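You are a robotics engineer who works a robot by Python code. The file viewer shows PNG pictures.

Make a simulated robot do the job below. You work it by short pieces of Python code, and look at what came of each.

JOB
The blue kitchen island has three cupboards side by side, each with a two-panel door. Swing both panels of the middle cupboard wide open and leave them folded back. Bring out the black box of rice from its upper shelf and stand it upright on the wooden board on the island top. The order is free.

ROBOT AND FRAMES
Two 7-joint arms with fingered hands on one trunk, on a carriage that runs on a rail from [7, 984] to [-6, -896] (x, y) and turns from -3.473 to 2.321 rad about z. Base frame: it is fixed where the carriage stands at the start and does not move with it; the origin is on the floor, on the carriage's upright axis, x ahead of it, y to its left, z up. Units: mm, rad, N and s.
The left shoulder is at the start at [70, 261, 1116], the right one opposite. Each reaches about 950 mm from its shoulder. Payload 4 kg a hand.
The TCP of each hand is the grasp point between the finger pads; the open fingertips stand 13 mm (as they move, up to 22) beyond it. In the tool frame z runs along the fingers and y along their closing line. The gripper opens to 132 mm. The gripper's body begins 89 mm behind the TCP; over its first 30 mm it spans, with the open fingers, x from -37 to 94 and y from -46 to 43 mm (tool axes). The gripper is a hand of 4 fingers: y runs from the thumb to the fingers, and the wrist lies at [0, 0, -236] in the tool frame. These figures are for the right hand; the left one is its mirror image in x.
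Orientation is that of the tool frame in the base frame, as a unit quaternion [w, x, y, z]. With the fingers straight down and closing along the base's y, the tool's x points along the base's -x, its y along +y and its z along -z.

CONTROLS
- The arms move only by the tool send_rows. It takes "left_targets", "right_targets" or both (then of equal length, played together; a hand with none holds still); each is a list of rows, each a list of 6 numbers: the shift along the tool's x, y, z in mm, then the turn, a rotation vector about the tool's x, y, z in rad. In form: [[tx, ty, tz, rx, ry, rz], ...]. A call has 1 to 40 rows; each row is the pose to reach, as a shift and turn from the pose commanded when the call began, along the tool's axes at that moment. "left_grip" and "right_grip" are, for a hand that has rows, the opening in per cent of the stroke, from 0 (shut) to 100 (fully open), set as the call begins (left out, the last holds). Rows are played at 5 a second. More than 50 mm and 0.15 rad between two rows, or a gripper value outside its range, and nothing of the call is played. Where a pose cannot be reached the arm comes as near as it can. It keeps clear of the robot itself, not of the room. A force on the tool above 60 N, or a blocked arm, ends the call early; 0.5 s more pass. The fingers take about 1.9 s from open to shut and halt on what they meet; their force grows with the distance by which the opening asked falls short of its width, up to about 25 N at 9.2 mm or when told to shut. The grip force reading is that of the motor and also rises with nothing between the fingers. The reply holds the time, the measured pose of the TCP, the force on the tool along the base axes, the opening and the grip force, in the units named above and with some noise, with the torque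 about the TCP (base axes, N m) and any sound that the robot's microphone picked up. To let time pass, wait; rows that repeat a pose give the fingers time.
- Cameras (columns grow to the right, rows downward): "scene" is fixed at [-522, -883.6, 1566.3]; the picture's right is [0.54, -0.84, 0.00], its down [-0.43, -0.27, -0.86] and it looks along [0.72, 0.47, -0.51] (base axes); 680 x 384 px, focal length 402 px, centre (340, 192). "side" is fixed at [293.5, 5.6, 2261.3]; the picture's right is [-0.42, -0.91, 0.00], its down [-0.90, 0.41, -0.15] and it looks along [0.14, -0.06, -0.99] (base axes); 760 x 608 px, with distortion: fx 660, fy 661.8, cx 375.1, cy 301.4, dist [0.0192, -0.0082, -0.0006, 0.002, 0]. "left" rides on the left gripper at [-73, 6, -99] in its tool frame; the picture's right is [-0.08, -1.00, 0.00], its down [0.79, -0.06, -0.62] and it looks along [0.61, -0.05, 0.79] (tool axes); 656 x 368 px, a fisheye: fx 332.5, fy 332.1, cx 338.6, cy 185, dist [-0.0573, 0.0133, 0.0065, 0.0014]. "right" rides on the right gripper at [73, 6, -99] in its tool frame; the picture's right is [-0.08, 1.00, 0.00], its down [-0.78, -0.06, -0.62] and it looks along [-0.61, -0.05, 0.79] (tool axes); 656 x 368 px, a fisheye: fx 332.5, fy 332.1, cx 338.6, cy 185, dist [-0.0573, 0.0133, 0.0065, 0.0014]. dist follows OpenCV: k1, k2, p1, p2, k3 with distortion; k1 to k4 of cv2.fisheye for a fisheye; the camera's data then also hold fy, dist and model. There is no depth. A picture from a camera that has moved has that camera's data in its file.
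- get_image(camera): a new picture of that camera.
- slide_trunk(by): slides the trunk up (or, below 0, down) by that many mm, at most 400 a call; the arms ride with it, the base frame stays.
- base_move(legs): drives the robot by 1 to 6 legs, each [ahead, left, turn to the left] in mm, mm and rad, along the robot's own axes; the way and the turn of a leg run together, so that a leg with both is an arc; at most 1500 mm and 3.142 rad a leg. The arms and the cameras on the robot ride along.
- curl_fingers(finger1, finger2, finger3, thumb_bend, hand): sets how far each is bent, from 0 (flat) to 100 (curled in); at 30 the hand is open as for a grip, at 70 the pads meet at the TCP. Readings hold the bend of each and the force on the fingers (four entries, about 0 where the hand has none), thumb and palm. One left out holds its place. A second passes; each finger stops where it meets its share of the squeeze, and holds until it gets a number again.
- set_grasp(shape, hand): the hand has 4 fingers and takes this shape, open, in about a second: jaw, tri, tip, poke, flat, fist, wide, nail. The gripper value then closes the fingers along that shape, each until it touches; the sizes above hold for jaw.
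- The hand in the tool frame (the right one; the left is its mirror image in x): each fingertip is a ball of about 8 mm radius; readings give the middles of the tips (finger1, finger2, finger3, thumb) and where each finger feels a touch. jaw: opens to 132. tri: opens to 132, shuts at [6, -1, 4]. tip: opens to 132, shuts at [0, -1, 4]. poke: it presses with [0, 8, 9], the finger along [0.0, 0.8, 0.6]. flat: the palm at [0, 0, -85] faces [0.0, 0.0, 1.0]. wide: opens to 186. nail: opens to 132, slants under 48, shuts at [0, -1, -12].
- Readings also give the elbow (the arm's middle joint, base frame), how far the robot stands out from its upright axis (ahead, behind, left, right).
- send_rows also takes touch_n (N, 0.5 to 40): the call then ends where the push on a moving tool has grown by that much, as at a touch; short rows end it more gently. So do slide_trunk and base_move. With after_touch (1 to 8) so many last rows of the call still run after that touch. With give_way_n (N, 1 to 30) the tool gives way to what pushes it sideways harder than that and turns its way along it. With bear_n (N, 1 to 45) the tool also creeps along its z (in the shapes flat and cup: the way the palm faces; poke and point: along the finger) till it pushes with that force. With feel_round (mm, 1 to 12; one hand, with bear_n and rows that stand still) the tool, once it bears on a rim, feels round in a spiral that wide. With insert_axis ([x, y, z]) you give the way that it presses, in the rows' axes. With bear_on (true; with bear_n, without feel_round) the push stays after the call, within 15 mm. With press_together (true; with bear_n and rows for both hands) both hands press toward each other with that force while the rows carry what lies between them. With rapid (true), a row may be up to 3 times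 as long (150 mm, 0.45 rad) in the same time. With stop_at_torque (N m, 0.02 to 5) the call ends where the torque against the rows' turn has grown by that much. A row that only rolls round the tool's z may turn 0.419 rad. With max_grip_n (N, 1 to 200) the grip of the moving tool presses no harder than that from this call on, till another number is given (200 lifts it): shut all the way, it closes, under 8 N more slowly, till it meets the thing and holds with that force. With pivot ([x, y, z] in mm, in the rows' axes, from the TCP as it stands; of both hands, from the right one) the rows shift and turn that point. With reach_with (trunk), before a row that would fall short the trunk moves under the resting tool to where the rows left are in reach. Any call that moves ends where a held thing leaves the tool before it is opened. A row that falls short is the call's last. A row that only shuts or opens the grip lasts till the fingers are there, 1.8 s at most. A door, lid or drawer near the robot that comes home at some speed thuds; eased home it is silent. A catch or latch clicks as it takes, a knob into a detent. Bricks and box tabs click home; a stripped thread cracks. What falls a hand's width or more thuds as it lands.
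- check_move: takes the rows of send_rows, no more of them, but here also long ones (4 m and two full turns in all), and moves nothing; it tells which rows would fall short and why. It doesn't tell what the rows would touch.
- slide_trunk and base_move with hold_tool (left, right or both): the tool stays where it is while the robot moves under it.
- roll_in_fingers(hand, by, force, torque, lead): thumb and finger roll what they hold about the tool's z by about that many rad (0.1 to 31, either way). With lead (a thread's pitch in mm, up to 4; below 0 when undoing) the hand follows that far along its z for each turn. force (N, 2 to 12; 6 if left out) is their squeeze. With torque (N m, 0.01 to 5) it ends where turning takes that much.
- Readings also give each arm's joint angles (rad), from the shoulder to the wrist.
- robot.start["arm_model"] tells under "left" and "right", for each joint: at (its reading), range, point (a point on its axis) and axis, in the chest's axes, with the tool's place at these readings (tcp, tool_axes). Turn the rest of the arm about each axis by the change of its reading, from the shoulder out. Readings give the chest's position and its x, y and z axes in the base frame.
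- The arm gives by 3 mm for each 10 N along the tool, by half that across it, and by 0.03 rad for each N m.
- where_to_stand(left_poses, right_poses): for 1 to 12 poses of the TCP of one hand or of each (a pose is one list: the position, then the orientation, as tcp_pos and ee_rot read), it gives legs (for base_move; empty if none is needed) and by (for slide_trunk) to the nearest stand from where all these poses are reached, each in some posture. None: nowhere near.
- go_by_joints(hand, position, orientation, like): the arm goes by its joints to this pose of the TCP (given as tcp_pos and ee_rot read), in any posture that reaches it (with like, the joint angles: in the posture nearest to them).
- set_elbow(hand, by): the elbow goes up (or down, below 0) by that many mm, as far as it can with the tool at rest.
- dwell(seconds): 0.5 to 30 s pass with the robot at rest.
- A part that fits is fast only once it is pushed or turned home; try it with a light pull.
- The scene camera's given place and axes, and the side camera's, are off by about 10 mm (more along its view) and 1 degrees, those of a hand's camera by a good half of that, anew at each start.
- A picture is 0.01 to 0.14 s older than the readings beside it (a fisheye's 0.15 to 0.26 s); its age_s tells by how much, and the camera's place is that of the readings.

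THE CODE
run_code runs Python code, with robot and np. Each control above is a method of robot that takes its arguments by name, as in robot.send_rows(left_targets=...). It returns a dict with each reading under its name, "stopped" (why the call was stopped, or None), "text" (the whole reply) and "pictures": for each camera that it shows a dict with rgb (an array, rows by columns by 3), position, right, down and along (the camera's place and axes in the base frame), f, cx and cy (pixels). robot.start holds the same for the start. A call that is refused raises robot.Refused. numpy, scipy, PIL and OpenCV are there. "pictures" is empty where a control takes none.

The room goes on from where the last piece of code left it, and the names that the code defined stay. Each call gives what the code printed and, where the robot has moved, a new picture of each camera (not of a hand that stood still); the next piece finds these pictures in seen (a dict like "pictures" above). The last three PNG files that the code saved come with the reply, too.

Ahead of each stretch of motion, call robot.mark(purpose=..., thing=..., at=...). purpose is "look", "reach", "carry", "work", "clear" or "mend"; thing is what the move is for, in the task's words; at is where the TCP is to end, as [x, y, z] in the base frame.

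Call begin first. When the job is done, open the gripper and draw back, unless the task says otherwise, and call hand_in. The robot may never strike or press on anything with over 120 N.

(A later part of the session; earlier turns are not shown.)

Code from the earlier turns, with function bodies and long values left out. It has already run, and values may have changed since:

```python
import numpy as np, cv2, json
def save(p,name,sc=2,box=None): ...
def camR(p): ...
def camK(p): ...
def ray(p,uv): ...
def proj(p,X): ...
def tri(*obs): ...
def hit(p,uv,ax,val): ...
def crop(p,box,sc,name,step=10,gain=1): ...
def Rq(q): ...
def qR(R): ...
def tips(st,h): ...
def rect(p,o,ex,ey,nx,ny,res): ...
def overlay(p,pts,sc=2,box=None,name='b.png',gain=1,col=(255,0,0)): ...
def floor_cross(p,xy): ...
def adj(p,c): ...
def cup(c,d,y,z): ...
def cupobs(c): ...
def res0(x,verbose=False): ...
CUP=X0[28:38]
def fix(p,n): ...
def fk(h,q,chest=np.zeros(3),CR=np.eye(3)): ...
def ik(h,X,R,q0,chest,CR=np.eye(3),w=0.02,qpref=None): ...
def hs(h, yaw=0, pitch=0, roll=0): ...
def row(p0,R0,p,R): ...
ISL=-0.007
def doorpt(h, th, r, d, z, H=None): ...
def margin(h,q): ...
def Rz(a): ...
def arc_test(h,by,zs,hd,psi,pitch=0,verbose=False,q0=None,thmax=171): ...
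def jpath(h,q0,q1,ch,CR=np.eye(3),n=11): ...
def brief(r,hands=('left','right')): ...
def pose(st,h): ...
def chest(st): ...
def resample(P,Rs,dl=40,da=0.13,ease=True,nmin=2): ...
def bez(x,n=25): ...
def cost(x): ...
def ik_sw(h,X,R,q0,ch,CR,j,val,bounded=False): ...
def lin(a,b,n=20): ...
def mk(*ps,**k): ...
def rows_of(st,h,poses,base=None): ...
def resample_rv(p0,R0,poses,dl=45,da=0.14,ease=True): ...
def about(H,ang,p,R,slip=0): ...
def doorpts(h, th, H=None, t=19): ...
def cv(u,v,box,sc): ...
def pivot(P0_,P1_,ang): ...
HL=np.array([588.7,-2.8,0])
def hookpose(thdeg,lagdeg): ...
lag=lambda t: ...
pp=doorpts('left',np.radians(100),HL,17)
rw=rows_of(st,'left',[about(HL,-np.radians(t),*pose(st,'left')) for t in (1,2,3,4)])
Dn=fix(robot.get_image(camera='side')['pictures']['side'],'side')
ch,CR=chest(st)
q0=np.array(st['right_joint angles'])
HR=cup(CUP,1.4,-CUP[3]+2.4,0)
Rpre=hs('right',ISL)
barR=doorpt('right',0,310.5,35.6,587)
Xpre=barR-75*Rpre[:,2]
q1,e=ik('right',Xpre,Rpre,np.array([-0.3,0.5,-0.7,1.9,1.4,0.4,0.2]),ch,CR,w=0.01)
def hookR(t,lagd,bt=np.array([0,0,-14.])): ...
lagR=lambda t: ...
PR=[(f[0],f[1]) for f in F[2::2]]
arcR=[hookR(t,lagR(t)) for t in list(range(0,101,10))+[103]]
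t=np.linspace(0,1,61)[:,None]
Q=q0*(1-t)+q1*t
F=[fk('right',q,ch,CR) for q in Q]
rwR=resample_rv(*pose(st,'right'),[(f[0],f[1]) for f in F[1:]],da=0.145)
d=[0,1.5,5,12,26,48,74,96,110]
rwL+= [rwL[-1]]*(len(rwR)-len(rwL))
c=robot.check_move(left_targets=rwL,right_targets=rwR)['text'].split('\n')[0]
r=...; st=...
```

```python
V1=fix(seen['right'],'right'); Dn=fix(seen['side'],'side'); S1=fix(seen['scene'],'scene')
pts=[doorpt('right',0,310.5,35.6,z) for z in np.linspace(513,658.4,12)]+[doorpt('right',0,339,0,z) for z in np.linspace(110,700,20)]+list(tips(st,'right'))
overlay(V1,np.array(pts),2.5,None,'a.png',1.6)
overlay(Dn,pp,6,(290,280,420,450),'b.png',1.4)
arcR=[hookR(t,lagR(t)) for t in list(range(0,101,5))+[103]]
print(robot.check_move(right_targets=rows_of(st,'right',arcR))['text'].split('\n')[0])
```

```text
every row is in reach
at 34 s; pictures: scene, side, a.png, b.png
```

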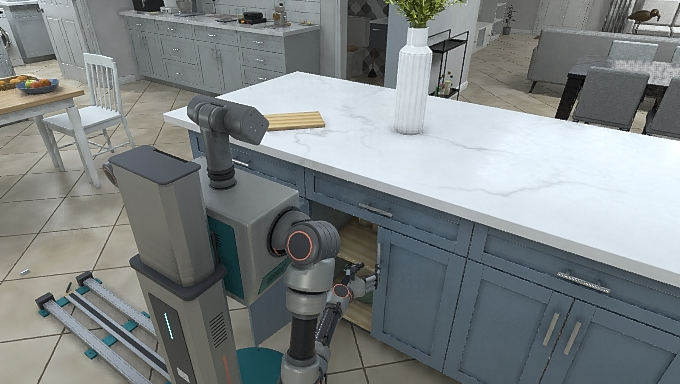

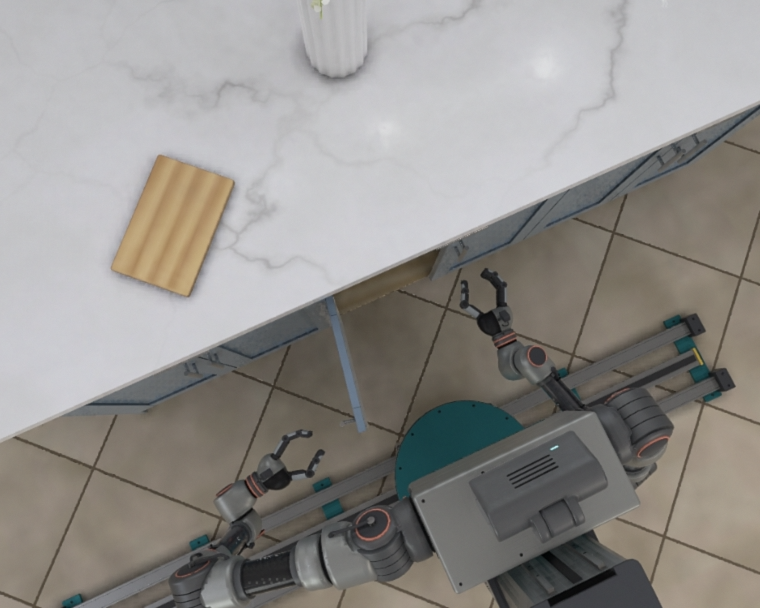

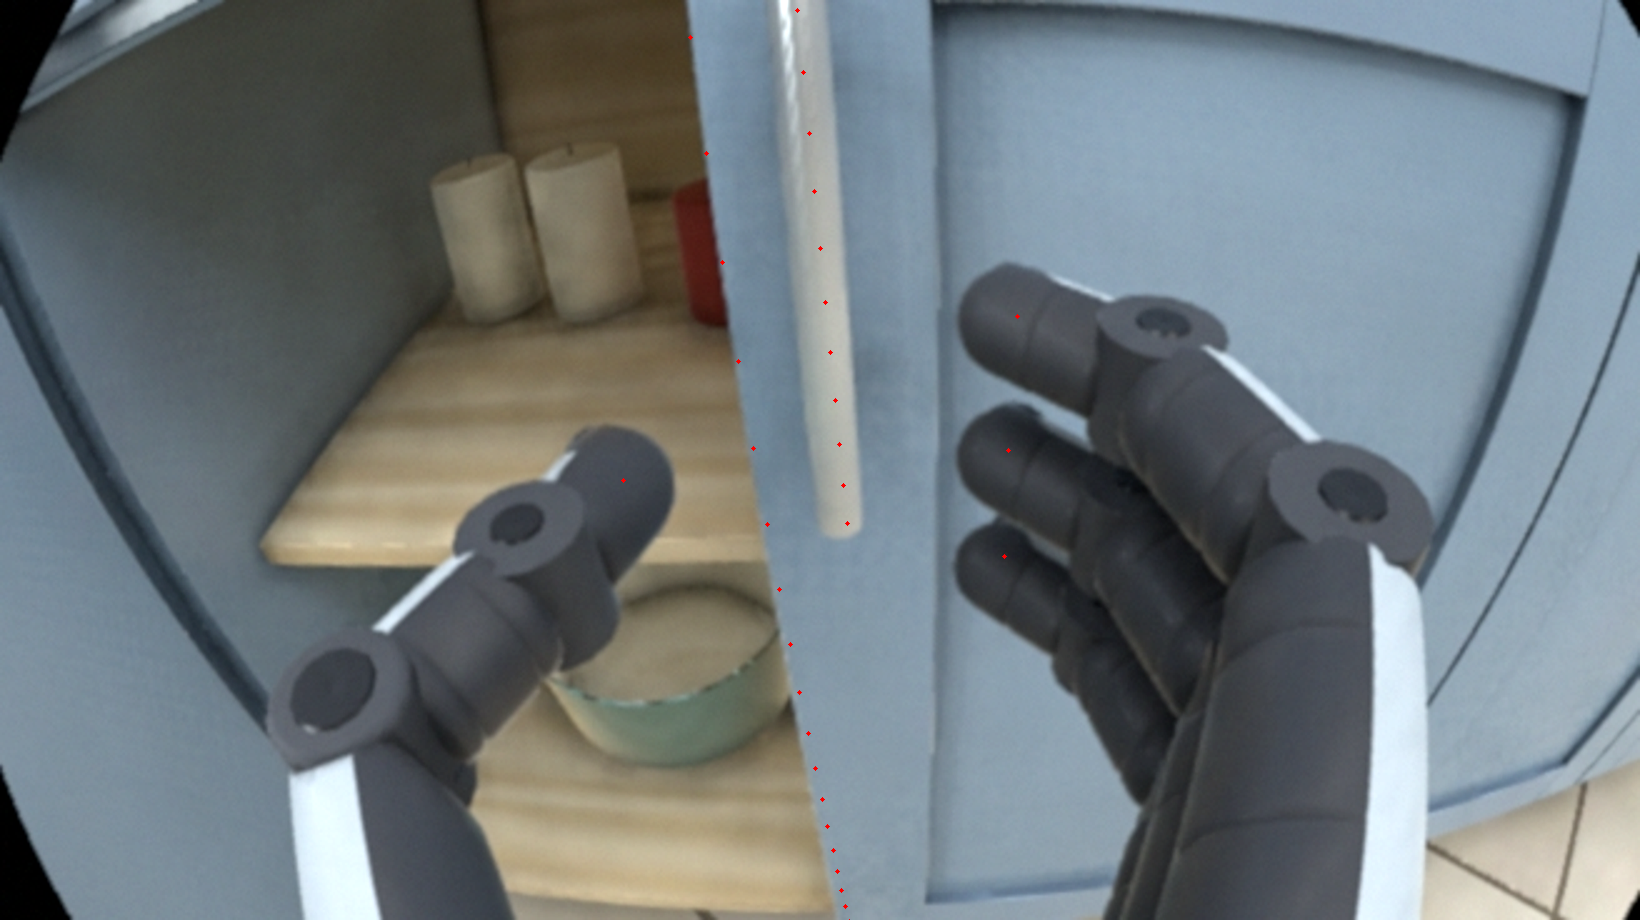

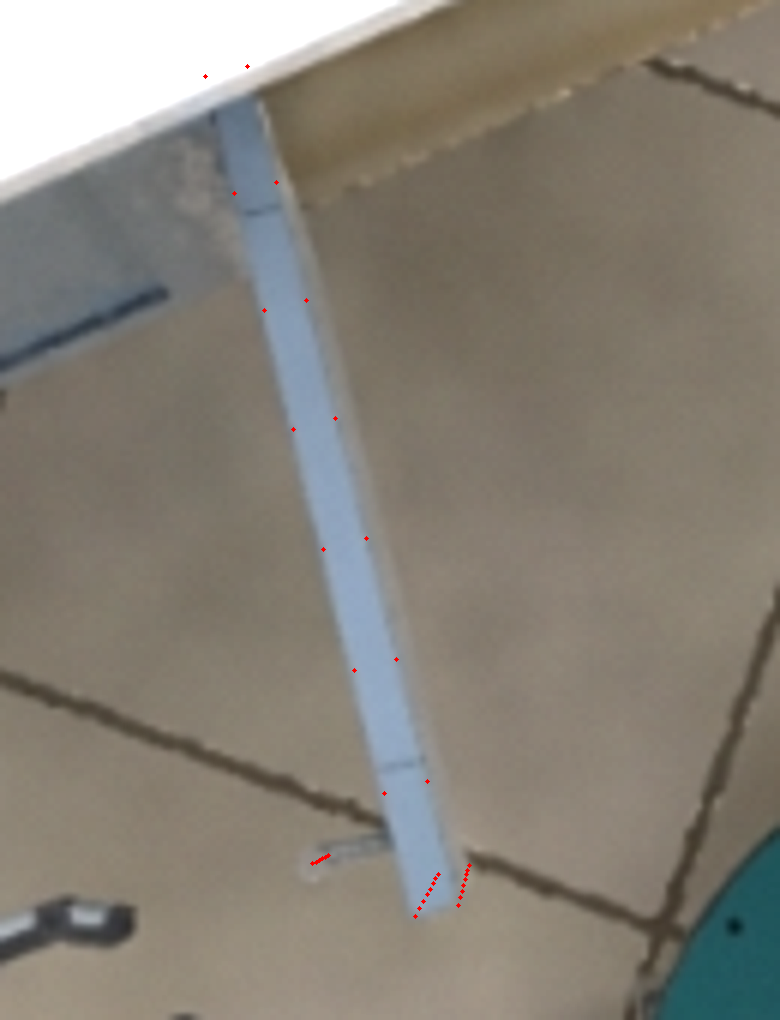

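```python
Rg=hs('right',ISL); Xg=barR+[0,1,-1]+7*Rg[:,2]
rw=rows_of(st,'right',mk(pose(st,'right'),(Xg,Rg),dl=22))
r=robot.send_rows(right_targets=rw); brief(r,('right',))
r=robot.send_rows(right_targets=[[0]*6],right_grip=0); brief(r,('right',)); st=r; print(r['right_fingertips'])
q=np.array(st['right_joint angles'])
for t in range(0,101,10):
    X,R=hookR(t,lagR(t)); q,e=ik('right',X,R,q,*chest(st),w=0.01); print(t,q.round(2),round(e,1),fk('right',q,*chest(st))[2][3].round(),fk('right',q,*chest(st))[2][5].round())
```

```text
t 35.8 stopped None base [0.7, -168.7, -0.01] chest [-1.8, -170.1, 991.1]
right p [556.3, -370.0, 586.0] z [ 1.    -0.008  0.003] y [-0.008 -1.    -0.   ] F [0.4, -0.6, 0.1] T [-0.01, 0.04, -0.02] open 43.2 gf 0.1 
   q [-0.251, 0.206, -0.276, 2.016, 2.072, 0.367, -0.403] el [3.8, -498.8, 626.4] ff [0.0, 0.1, 0.1, 0.1, 0.0, 0.1]
["right joints allow a turn about the tool's z of: [4.189, -2.967]"]
t 38.3 stopped None base [0.7, -168.7, -0.01] chest [-1.6, -170.3, 991.1]
right p [554.8, -370.5, 584.9] z [ 1.    -0.003  0.003] y [-0.003 -1.    -0.   ] F [0.5, -0.9, 0.7] T [0.0, 0.01, 0.02] open 0.1 gf 24.7 
   q [-0.25, 0.208, -0.278, 2.016, 2.077, 0.37, -0.405] el [6.0, -497.6, 629.0] ff [0.8, 0.0, 0.8, 0.0, 0.0, 0.1]
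["right joints allow a turn about the tool's z of: [4.189, -2.967]"]
[[23.0, -0.1, 2.8], [-0.4, 5.4, 5.1], [-22.9, -0.5, 3.4], [-0.3, -6.0, 1.4]]
0 [-0.22  0.22 -0.28  2.    2.1   0.38 -0.42] 0.0 [  16. -502.  627.] [ 330. -369.  587.]
10 [-0.35  0.37 -0.26  2.1   2.15  0.24 -0.34] 0.0 [ -26. -560.  652.] [ 280. -418.  587.]
20 [-0.51  0.44 -0.12  2.16  2.16 -0.02 -0.27] 0.0 [ -71. -588.  680.] [ 239. -475.  587.]
30 [-0.64  0.48  0.07  2.15  2.25 -0.33 -0.27] 0.0 [-106. -603.  707.] [ 209. -538.  587.]
40 [-0.72  0.53  0.23  2.08  2.36 -0.64 -0.29] 0.0 [-120. -626.  731.] [ 190. -605.  587.]
50 [-0.77  0.58  0.35  1.98  2.45 -0.88 -0.31] 0.0 [-125. -644.  751.] [ 174. -666.  587.]
60 [-0.8   0.62  0.45  1.86  2.52 -1.08 -0.34] 0.0 [-127. -658.  765.] [ 158. -722.  587.]
70 [-0.79  0.68  0.51  1.71  2.56 -1.27 -0.35] 0.0 [-115. -676.  774.] [ 151. -782.  587.]
80 [-0.73  0.75  0.53  1.51  2.59 -1.46 -0.36] 0.0 [ -89. -697.  779.] [ 153. -843.  587.]
90 [-0.6   0.84  0.51  1.26  2.58 -1.66 -0.36] 0.0 [ -46. -718.  779.] [ 166. -904.  587.]
100 [-0.34  0.91  0.43  0.92  2.5  -1.9  -0.37] 0.0 [  20. -734.  776.] [ 188. -964.  587.]
at 38 s; pictures: scene, right, left, side
```

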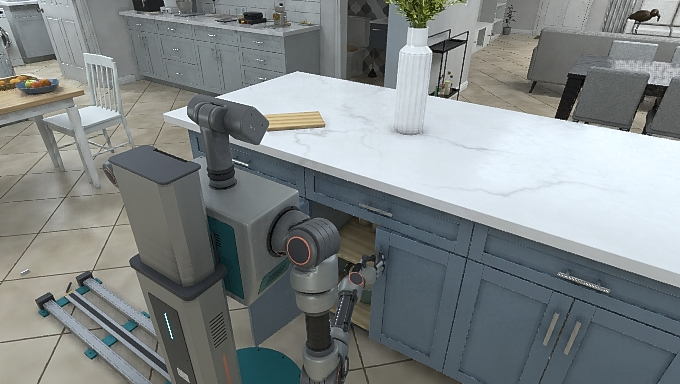

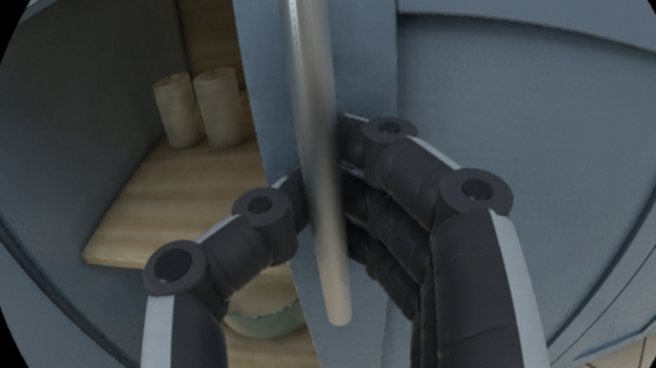

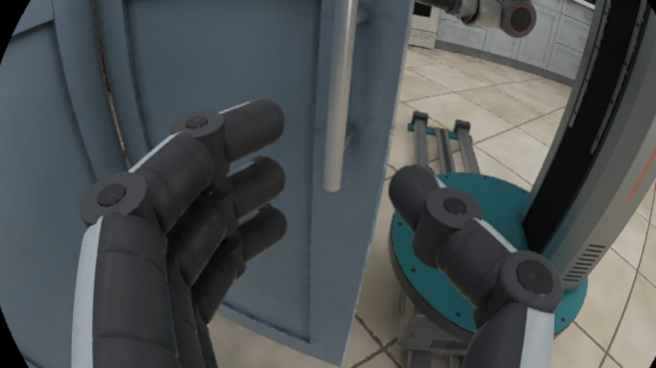

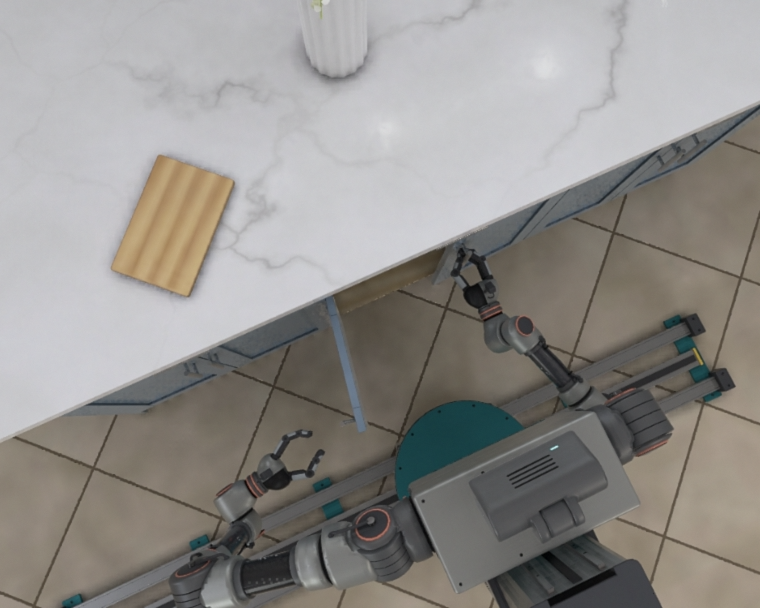

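```python
lagR=lambda t:max(0,(t-42)*0.68)
bt=np.array([0,1.5,-18.])
T1=[4.5,7.5,12,17.5,23,29,35,41,47,53,59,65,71,77,82.5,87.5,91,93]
T2=list(np.arange(94.5,106,1.5))
c=robot.check_move(right_targets=rows_of(st,'right',[hookR(t,lagR(t),bt) for t in T1+T2[:6]]))['text'].split('\n')[0]; print(c)
if c.startswith('every'):
    robot.mark(purpose='work',thing='right panel of the middle cupboard door',at=hookR(100,lagR(100),bt)[0].round().tolist())
    r=robot.send_rows(right_targets=rows_of(st,'right',[hookR(t,lagR(t),bt) for t in T1])); brief(r,('right',)); st=r; print(r['right_fingertips'])
    if r['stopped'] is None and np.linalg.norm(r['right_force'])<15:
        r=robot.send_rows(right_targets=rows_of(st,'right',[hookR(t,lagR(min(t,100)),bt) for t in T2]),touch_n=10); brief(r,('right',)); st=r; print(r['right_fingertips'])
```

```text
every row is in reach
t 42.6 stopped None base [0.7, -168.7, -0.01] chest [-1.4, -170.4, 990.6]
right p [287.0, -707.2, 589.4] z [0.532 0.847 0.004] y [ 0.847 -0.532 -0.001] F [5.2, 0.3, -1.1] T [0.05, 0.01, 0.12] open 0.1 gf 25.3 
   q [-0.571, 0.77, 0.609, 1.276, 2.508, -1.681, -0.284] el [-51.7, -700.5, 761.9] ff [2.8, 0.1, 2.7, 0.0, 0.0, 0.1]
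["right joints allow a turn about the tool's z of: [3.491, -2.967]"]
[[23.4, -7.3, 0.7], [-0.3, 10.5, 7.0], [-23.0, -8.6, 0.1], [-0.4, 0.6, -0.3]]
t 45.2 stopped stopped in row 6 (right hand): the force on the tool changed by as much as was asked; the commanded pose now lies on the row's line, as far along as the tool got base [0.7, -168.8, -0.01] chest [-0.7, -169.7, 990.1]
right p [293.9, -743.6, 591.3] z [ 0.492  0.871 -0.006] y [ 0.871 -0.492  0.005] F [5.8, 2.5, -0.2] T [-0.02, 0.06, 0.11] open 0.1 gf 24.7 
   q [-0.419, 0.843, 0.562, 1.052, 2.459, -1.836, -0.305] el [-3.6, -718.6, 767.9] ff [4.2, 0.0, 3.9, 0.0, 1.4, 0.0]
["right joints allow a turn about the tool's z of: [3.491, -2.793]", "stopped in row 6 (right hand): the force on the tool changed by as much as was asked; the commanded pose now lies on the row's line, as far along as the tool got"]
[[23.4, -7.3, 0.7], [0.1, 8.4, 8.4], [-23.1, -7.2, 1.5], [0.1, 0.4, -0.1]]
at 45 s; pictures: scene, right, side
```

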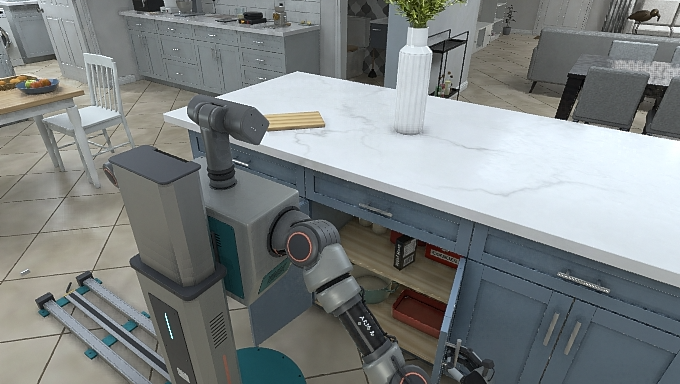

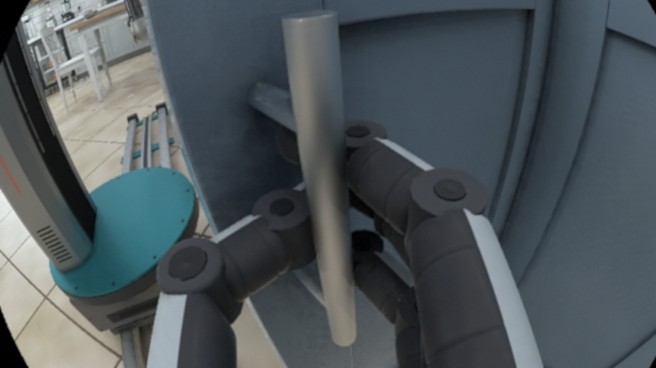

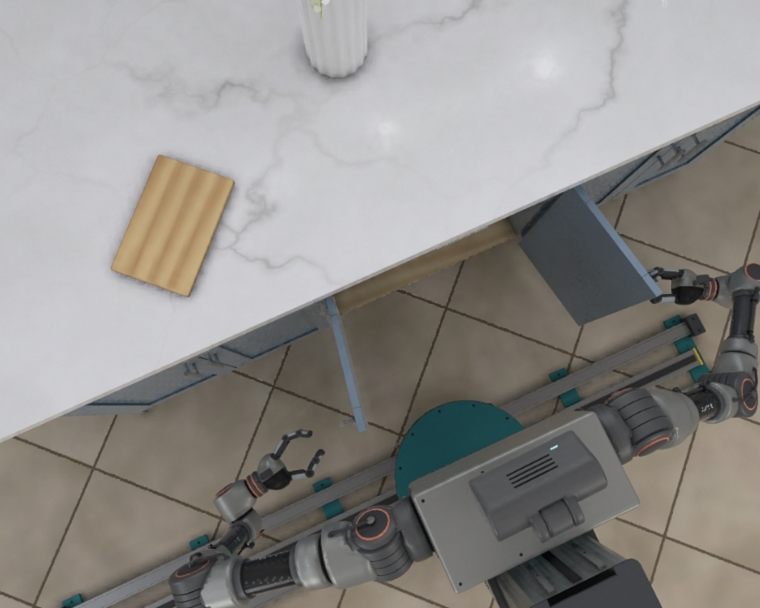

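```python
Dn=fix(seen['side'],'side'); S2=fix(seen['scene'],'scene')
ppR=doorpts('right',np.radians(100.3),HR,17)
overlay(Dn,ppR,5,(490,170,690,340),'b.png',1.4)
# average a few scene pictures against the grain
def avg(cam,n=6):
    L=[robot.get_image(camera=cam)['pictures'][cam] for _ in range(n)]
    p=dict(L[-1]); p['rgb']=np.mean([l['rgb'] for l in L],0).round().astype(np.uint8); return fix(p,cam)
S2=avg('scene')
crop(S2,(330,200,480,350),8,'a.png',gain=1.6)
```

```text
at 45 s; pictures: b.png, a.png
```

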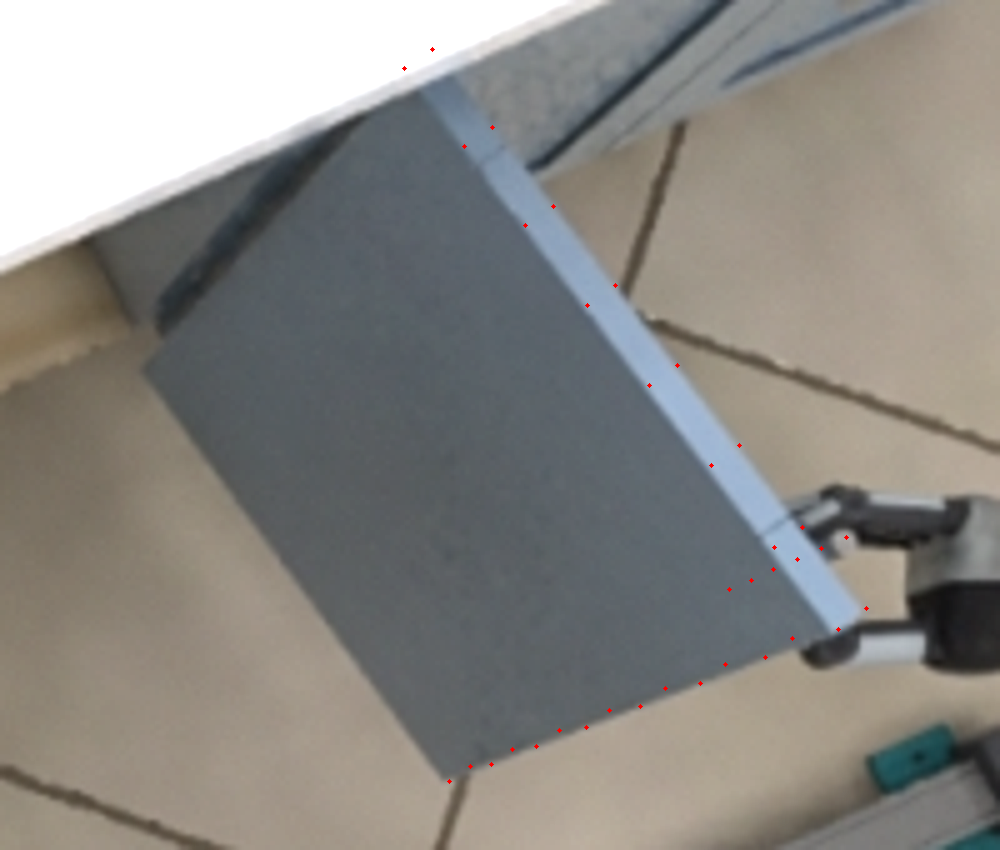

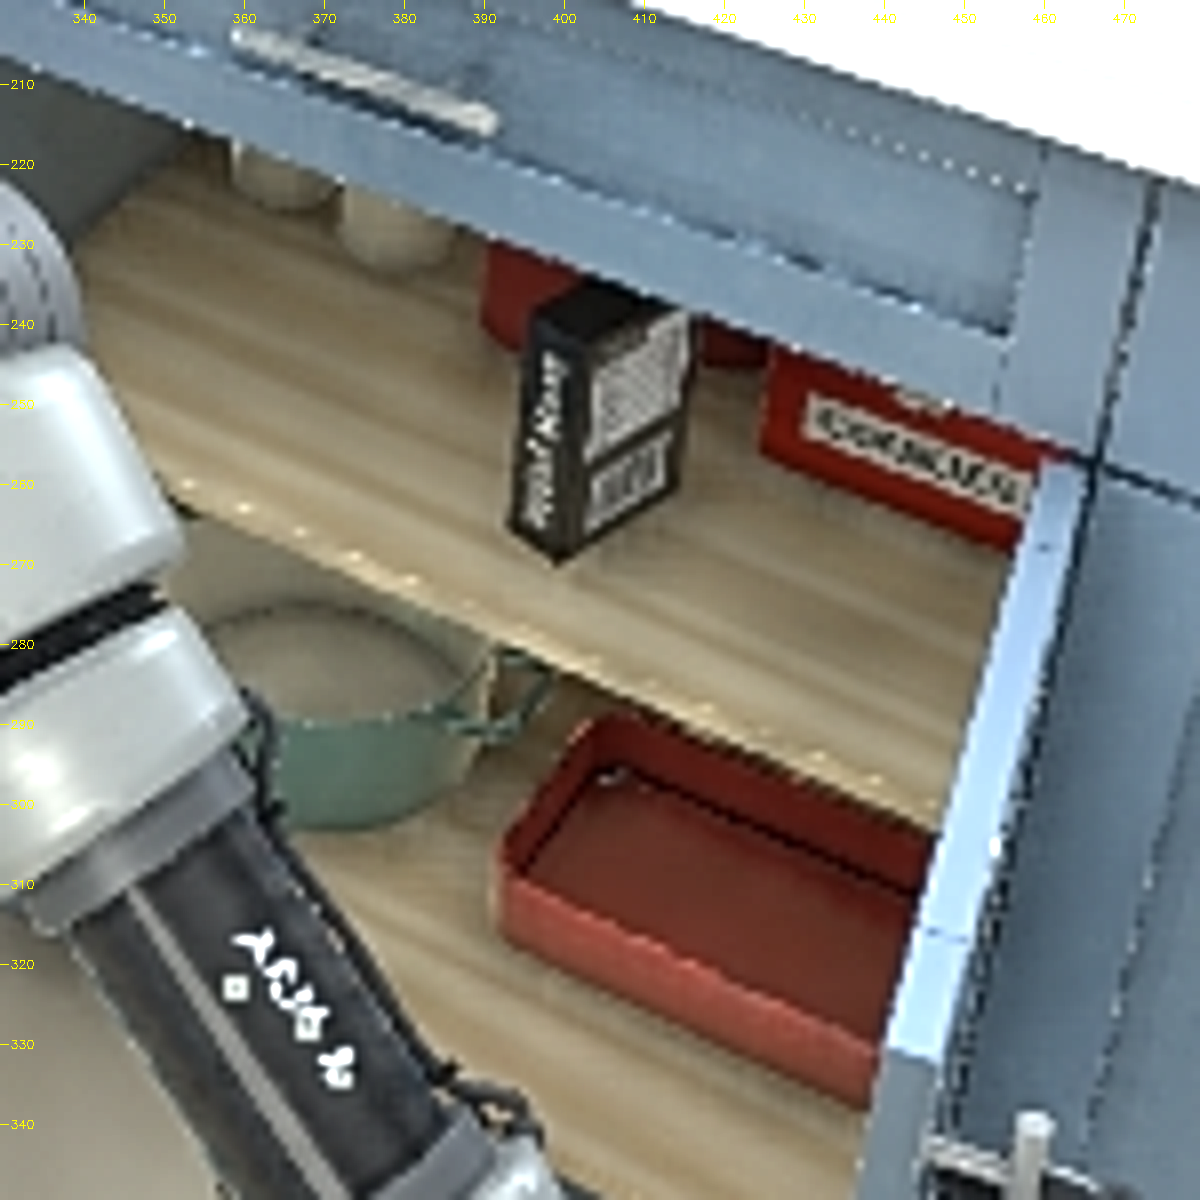

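```python
for z in (420,430,440,450,460):
    print(z,'V1 edge',hit(V1,np.array([265,545])/2.5-.3,2,z),hit(V1,np.array([740,538])/2.5-.3,2,z),'S edge',hit(S2,(353,259),2,z),hit(S2,(439,296.5),2,z),'| candle',hit(V1,np.array([595,300])/2.5-.3,2,z),hit(S2,(379,229.5),2,z))
crop(S2,(385,228,425,276),22,'a.png',step=5,gain=1.8)
```

```text
420 V1 edge [657.4 -34.1 420. ] [ 650.  -317.9  420. ] S edge [ 665.5 -196.3  420. ] [ 659.  -595.7  420. ] | candle [ 909.8 -184.9  420. ] [ 925.7 -186.5  420. ]
430 V1 edge [646.2 -48.4 430. ] [ 639.1 -320.4  430. ] S edge [ 655.1 -202.3  430. ] [ 648.6 -598.2  430. ] | candle [ 888.1 -192.9  430. ] [ 913.  -192.6  430. ]
440 V1 edge [635.  -62.7 440. ] [ 628.1 -323.   440. ] S edge [ 644.7 -208.3  440. ] [ 638.3 -600.7  440. ] | candle [ 866.5 -201.   440. ] [ 900.3 -198.7  440. ]
450 V1 edge [623.8 -77.  450. ] [ 617.2 -325.6  450. ] S edge [ 634.3 -214.3  450. ] [ 627.9 -603.3  450. ] | candle [ 844.8 -209.   450. ] [ 887.7 -204.8  450. ]
460 V1 edge [612.5 -91.3 460. ] [ 606.3 -328.1  460. ] S edge [ 623.9 -220.4  460. ] [ 617.6 -605.8  460. ] | candle [ 823.2 -217.1  460. ] [ 875.  -210.9  460. ]
at 45 s; pictures: a.png
```

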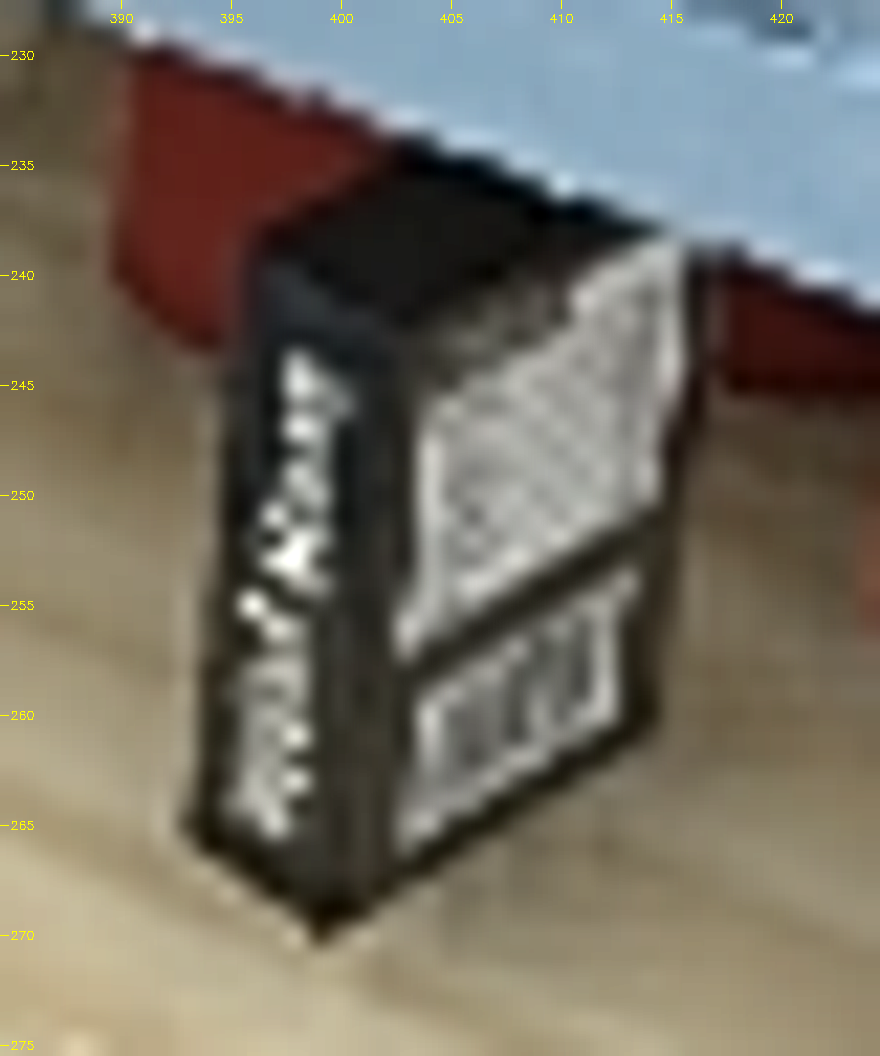

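```python
for z in (405,410,415):
    A,B,C=[hit(S2,uv,2,z) for uv in [(392.7,265.3),(399.1,270.3),(414.3,260.7)]]
    T=hit(S2,(402.3,242.5),0,B[0])
    print(z,A,B,C,'w',np.linalg.norm(A-B).round(1),'l',np.linalg.norm(C-B).round(1),'yaw',np.degrees(np.arctan2(*(C-B)[1::-1])).round(1),np.degrees(np.arctan2(*(A-B)[1::-1])).round(1),'top',T)
    print('   cookies',hit(S2,(424.3,256),2,z),hit(S2,(455,268),2,z),'red',hit(S2,(392,242.5),2,z),hit(S2,(421,245.3),2,z),'edge',hit(S2,(353,259),2,z),hit(S2,(439,296.5),2,z))
```

```text
405 [ 741.2 -354.   405. ] [ 727.2 -391.6  405. ] [ 822.3 -420.2  405. ] w 40.1 l 99.3 yaw -16.7 69.6 top [ 727.2 -392.1  554.9]
   cookies [ 877.6 -444.6  405. ] [ 875.6 -587.9  405. ] red [ 886.  -278.2  405. ] [ 942.3 -401.1  405. ] edge [ 681.1 -187.2  405. ] [ 674.5 -591.9  405. ]
410 [ 735.7 -356.3  410. ] [ 721.8 -393.7  410. ] [ 816.5 -422.2  410. ] w 39.9 l 98.9 yaw -16.7 69.6 top [ 721.8 -394.2  559.3]
   cookies [ 871.6 -446.5  410. ] [ 869.6 -589.2  410. ] red [ 879.9 -280.8  410. ] [ 936.  -403.2  410. ] edge [ 675.9 -190.2  410. ] [ 669.3 -593.1  410. ]
415 [ 730.3 -358.6  415. ] [ 716.4 -395.8  415. ] [ 810.7 -424.2  415. ] w 39.7 l 98.5 yaw -16.8 69.5 top [ 716.4 -396.3  563.6]
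   cookies [ 865.5 -448.4  415. ] [ 863.5 -590.5  415. ] red [ 873.8 -283.4  415. ] [ 929.7 -405.3  415. ] edge [ 670.7 -193.3  415. ] [ 664.1 -594.4  415. ]
at 45 s; pictures: none, as the robot has not moved
```

```python
from scipy.interpolate import PchipInterpolator
def spl(W,h='right',n=120):
    # waypoints: x,y,z,yaw(deg),pitch(deg)
    W=np.array(W,float); d=np.r_[0,np.cumsum(np.linalg.norm(np.diff(W[:,:3],axis=0),axis=1)+1.5*np.abs(np.diff(W[:,3]))+1e-3)]
    f=PchipInterpolator(d,W); return [(w[:3],hs(h,np.radians(w[3]),np.radians(w[4]))) for w in f(np.linspace(0,d[-1],n))]
p,R=pose(st,'right'); yw=np.degrees(np.arctan2(R[1,2],R[0,2]))
Rb=hs('right',np.radians(-17),np.radians(14)); Xb=np.array([772,-388,497.]); Xl=Xb-155*Rb[:,2]; print(Xl)
first=[(p+R@[0,y,-z],R) for y,z in [(2,4),(4,10),(5,19),(5,31)]]
a=first[-1][0]
W=[[*a,yw,0],[268,-785,594,54,0],[232,-783,598,42,1],[203,-748,602,30,2],[203,-680,604,18,4],[270,-560,600,8,7],[430,-405,575,-6,11],[*Xl,-17,14]]
dense=spl(W)
rest=resample([d[0] for d in dense[:45]],[d[1] for d in dense[:45]],dl=24,da=0.1,ease=False)+resample([d[0] for d in dense[44:]],[d[1] for d in dense[44:]],dl=44,da=0.12)
pathA=first+rest; print(len(pathA))
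# clearance of the hand's outline from the panel and its bar (in plan)
def handpts(o):
    return np.array([[0,o/2+8,5],[0,o/2+22,-14],[0,o/2+30,-45],[0,36,-89],[0,-o/2-10,3],[0,-o/2-24,-14],[0,-o/2-32,-45],[0,-36,-89],[0,30,-140],[0,-30,-140]])
dp=doorpts('right',np.radians(100),HR,17); seg=np.vstack([np.linspace(dp[0],dp[14],80),np.linspace(dp[1],dp[15],80)])[:,:2]; barxy=dp[-1][:2]
for P_,R_ in pathA:
    H=(P_+handpts(29)@R_.T)[:,:2]
    print(P_.round(),round(np.min(np.linalg.norm(H[:,None]-seg[None],axis=2))-9),round(np.min(np.linalg.norm(H-barxy,axis=1))-15),(P_-236*R_[:,2]).round())
rwA=rows_of(st,'right',pathA)
print(robot.check_move(right_targets=rows_of(st,'right',pathA+[(Xb,Rb)]))['text'].split('\n')[0])
```

```text
[ 628.176 -344.029  534.498]
29
[ 294. -748.  591.] -6 16 [ 178. -954.  593.]
[ 292. -754.  591.] 1 13 [ 176. -960.  593.]
[ 289. -763.  591.] 8 8 [ 173. -968.  593.]
[ 283. -773.  592.] 17 9 [ 167. -978.  593.]
[ 271. -784.  594.] 25 15 [ 136. -978.  594.]
[ 256. -785.  595.] 26 18 [ 103. -965.  596.]
[ 239. -784.  597.] 33 28 [  70. -949.  600.]
[ 223. -779.  599.] 40 39 [  39. -927.  604.]
[ 208. -763.  601.] 44 48 [  12. -894.  608.]
[ 203. -741.  602.] 33 53 [  -4. -854.  611.]
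[ 203. -719.  603.] 26 59 [ -13. -814.  615.]
[ 203. -696.  604.] 25 71 [ -18. -777.  618.]
[ 203. -673.  604.] 33 84 [ -21. -743.  621.]
[ 209. -651.  604.] 42 94 [ -18. -713.  623.]
[ 219. -631.  603.] 50 104 [ -10. -685.  625.]
[ 231. -612.  603.] 62 114 [   1. -660.  626.]
[ 243. -595.  602.] 72 125 [  13. -639.  627.]
[ 269. -562.  600.] 97 147 [  37. -595.  629.]
[ 294. -528.  598.] 128 175 [  61. -550.  629.]
[ 321. -496.  594.] 158 206 [  88. -507.  629.]
[ 349. -466.  589.] 185 239 [ 117. -466.  627.]
[ 380. -438.  584.] 210 273 [ 148. -428.  625.]
[ 414. -414.  578.] 230 305 [ 183. -394.  622.]
[ 451. -395.  571.] 244 335 [ 222. -365.  618.]
[ 489. -379.  564.] 255 366 [ 262. -339.  613.]
[ 528. -365.  556.] 263 395 [ 303. -317.  608.]
[ 567. -354.  548.] 268 423 [ 345. -298.  602.]
[ 608. -346.  539.] 274 449 [ 388. -283.  595.]
[ 628. -344.  534.] 278 462 [ 409. -277.  592.]
every row is in reach
at 45 s; pictures: scene, side
```

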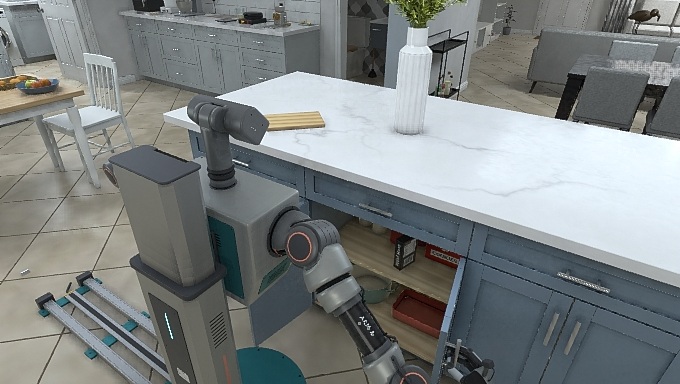

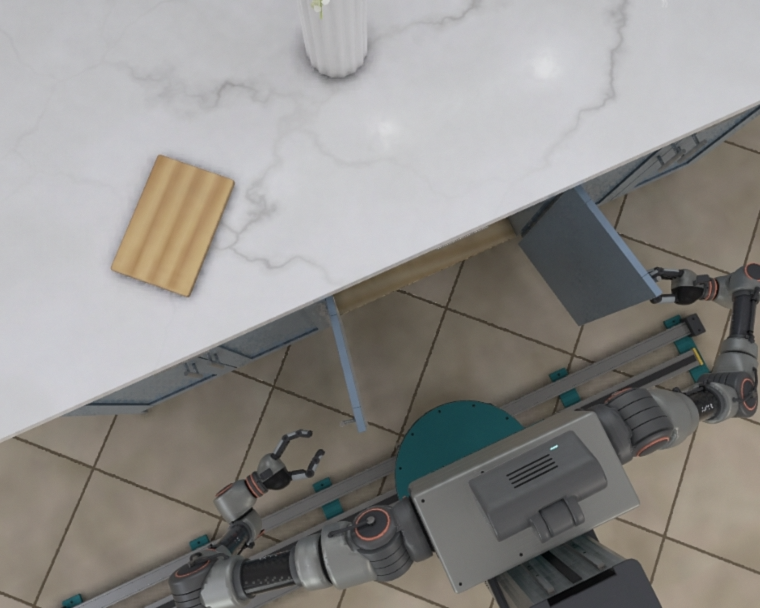

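```python
robot.mark(purpose='clear',thing='right panel of the middle cupboard door',at=pathA[4][0].round().tolist())
r=robot.send_rows(right_targets=rwA[:5],right_grip=23); brief(r,('right',)); st=r; print(r['right_fingertips'])
if r['stopped'] is None and np.linalg.norm(r['right_force'])<3:
    robot.mark(purpose='reach',thing='black box of rice',at=Xb.tolist())
    r=robot.send_rows(right_targets=rows_of(st,'right',pathA[5:])); brief(r,('right',)); st=r
```

```text
t 46.7 stopped None base [0.7, -168.8, -0.01] chest [-1.1, -169.8, 990.1]
right p [270.8, -785.7, 591.7] z [ 0.575  0.818 -0.001] y [ 0.818 -0.575 -0.001] F [-0.3, -0.1, -0.2] T [0.0, 0.02, 0.0] open 35.6 gf 0.2 
   q [-0.429, 0.86, 0.627, 0.906, 2.468, -1.89, -0.335] el [-4.5, -726.0, 771.5] ff [0.0, 0.1, 0.1, 0.1, 0.1, 0.0]
["right joints allow a turn about the tool's z of: [3.491, -2.793]"]
[[23.0, 25.2, 5.1], [0.0, 22.8, 4.8], [-22.6, 25.5, 4.6], [0.1, -27.4, 3.2]]
t 52.0 stopped None base [0.7, -168.7, -0.01] chest [-0.9, -169.4, 990.8]
right p [626.6, -341.8, 529.7] z [ 0.929 -0.276 -0.245] y [-0.285 -0.959  0.002] F [-0.2, -0.4, -0.2] T [-0.01, 0.01, 0.0] open 32.1 gf 0.1 
   q [-0.014, -0.038, -0.297, 1.731, 2.14, 0.7, -0.585] el [91.3, -407.3, 618.4] ff [0.0, 0.0, 0.1, 0.0, 0.1, 0.0]
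["right joints allow a turn about the tool's z of: [0.524, -3.491]"]
at 52 s; pictures: scene, right, side
```

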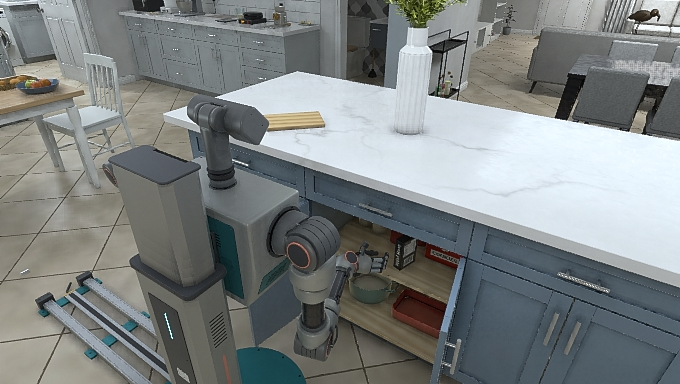

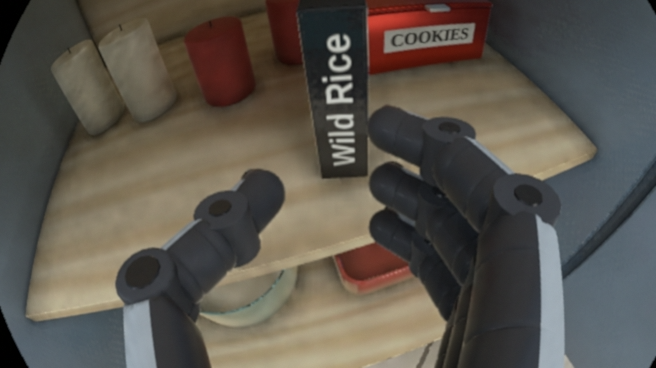

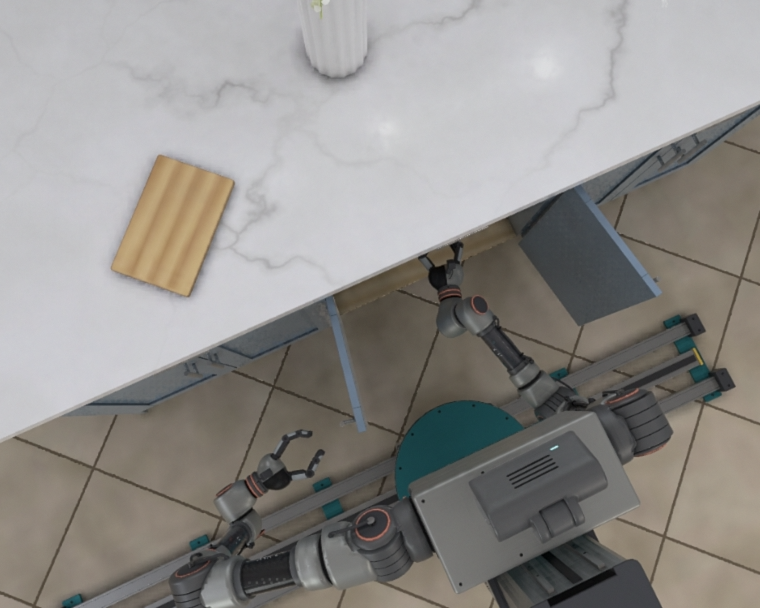

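```python
V2=avg('right',3); Dn=fix(seen['side'],'side')
overlay(Dn,ppR,5,(490,170,690,340),'b.png',1.4)
crop(V2,(270,0,410,200),6,'a.png',gain=1.7)
for z in (405,410,415):
    print(z,'box',hit(V2,(321.3,178),2,z),hit(V2,(367,176),2,z),'shelf corners',hit(V2,(26,315),2,z),hit(V2,(596,150),2,z))
```

```text
405 box [ 736.5 -357.2  405. ] [ 724.4 -394.9  405. ] shelf corners [675.7  -5.8 405. ] [ 666.4 -663.7  405. ]
410 box [ 732.4 -356.5  410. ] [ 720.6 -393.4  410. ] shelf corners [673.  -13.1 410. ] [ 663.9 -656.2  410. ]
415 box [ 728.3 -355.9  415. ] [ 716.8 -391.9  415. ] shelf corners [670.2 -20.4 415. ] [ 661.4 -648.6  415. ]
at 52 s; pictures: b.png, a.png
```

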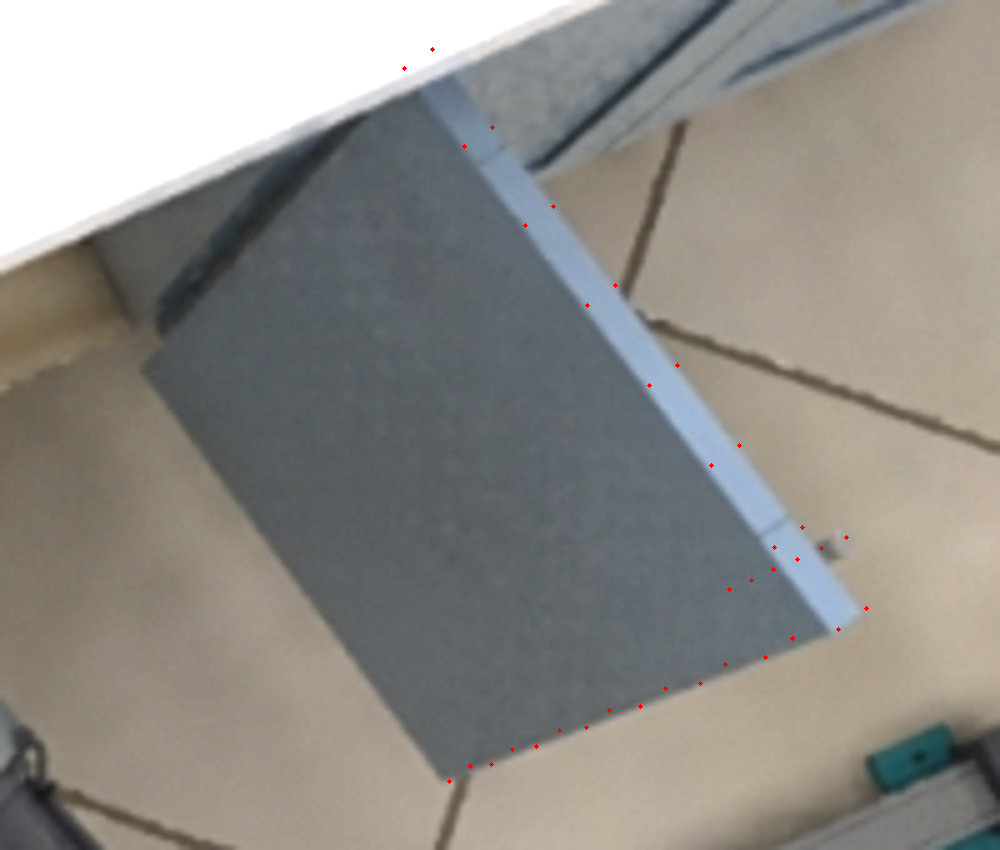

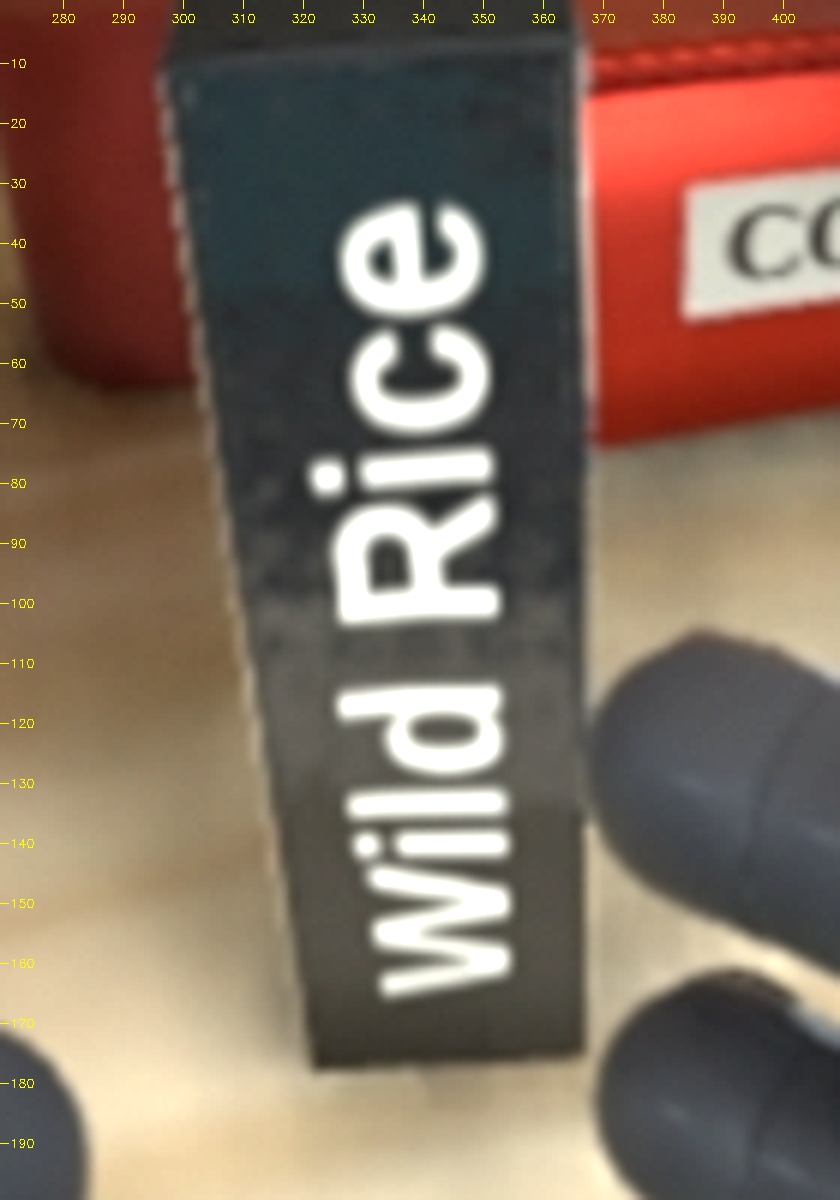

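```python
print(hit(V2,(297,9.5),0,734),hit(V2,(366,6),0,721.5))
yb=np.radians(-17.5); dv=np.array([np.cos(yb),np.sin(yb),0]); Rb=hs('right',yb,np.radians(14))
Xb=np.array([728,-375,497.])+45*dv; print(Xb)
rw=rows_of(st,'right',mk(pose(st,'right'),(Xb,Rb),dl=22)); print(len(rw))
c=robot.check_move(right_targets=rw)['text'].split('\n')[0]; print(c)
if c.startswith('every'):
    r=robot.send_rows(right_targets=rw,right_grip=60); brief(r,('right',)); st=r
    V3=fix(robot.get_image(camera='right')['pictures']['right'],'right')
    def boxpts(c,yaw,z0=409,w=39.5,l=99,h=150):
        return np.array([np.array([c[0],c[1],z0])+Rz(yaw)@[a*l/2,b*w/2,0]+[0,0,z] for a in (-1,1) for b in (-1,1) for z in np.linspace(0,h,6)])
    BC=np.array([728,-375,0])+49.5*dv
    overlay(V3,boxpts(BC,yb),2,None,'a.png',1.6)
```

```text
[ 734. -358.  559.] [ 721.5 -394.8  558.5]
[ 770.917 -388.532  497.   ]
9
every row is in reach
t 54.2 stopped None base [0.7, -168.7, -0.01] chest [-0.9, -169.4, 990.8]
right p [769.5, -392.0, 500.4] z [ 0.924 -0.298 -0.242] y [-0.307 -0.952  0.001] F [-0.1, 0.1, -0.4] T [0.0, 0.02, 0.0] open 78.8 gf 0.1 
   q [0.379, -0.045, -0.19, 1.164, 2.04, 0.538, -0.374] el [233.5, -407.4, 656.1] ff [0.1, 0.0, 0.1, 0.1, 0.0, 0.0]
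["right joints allow a turn about the tool's z of: [0.698, -3.491]"]
at 54 s; pictures: scene, right, side, a.png
```

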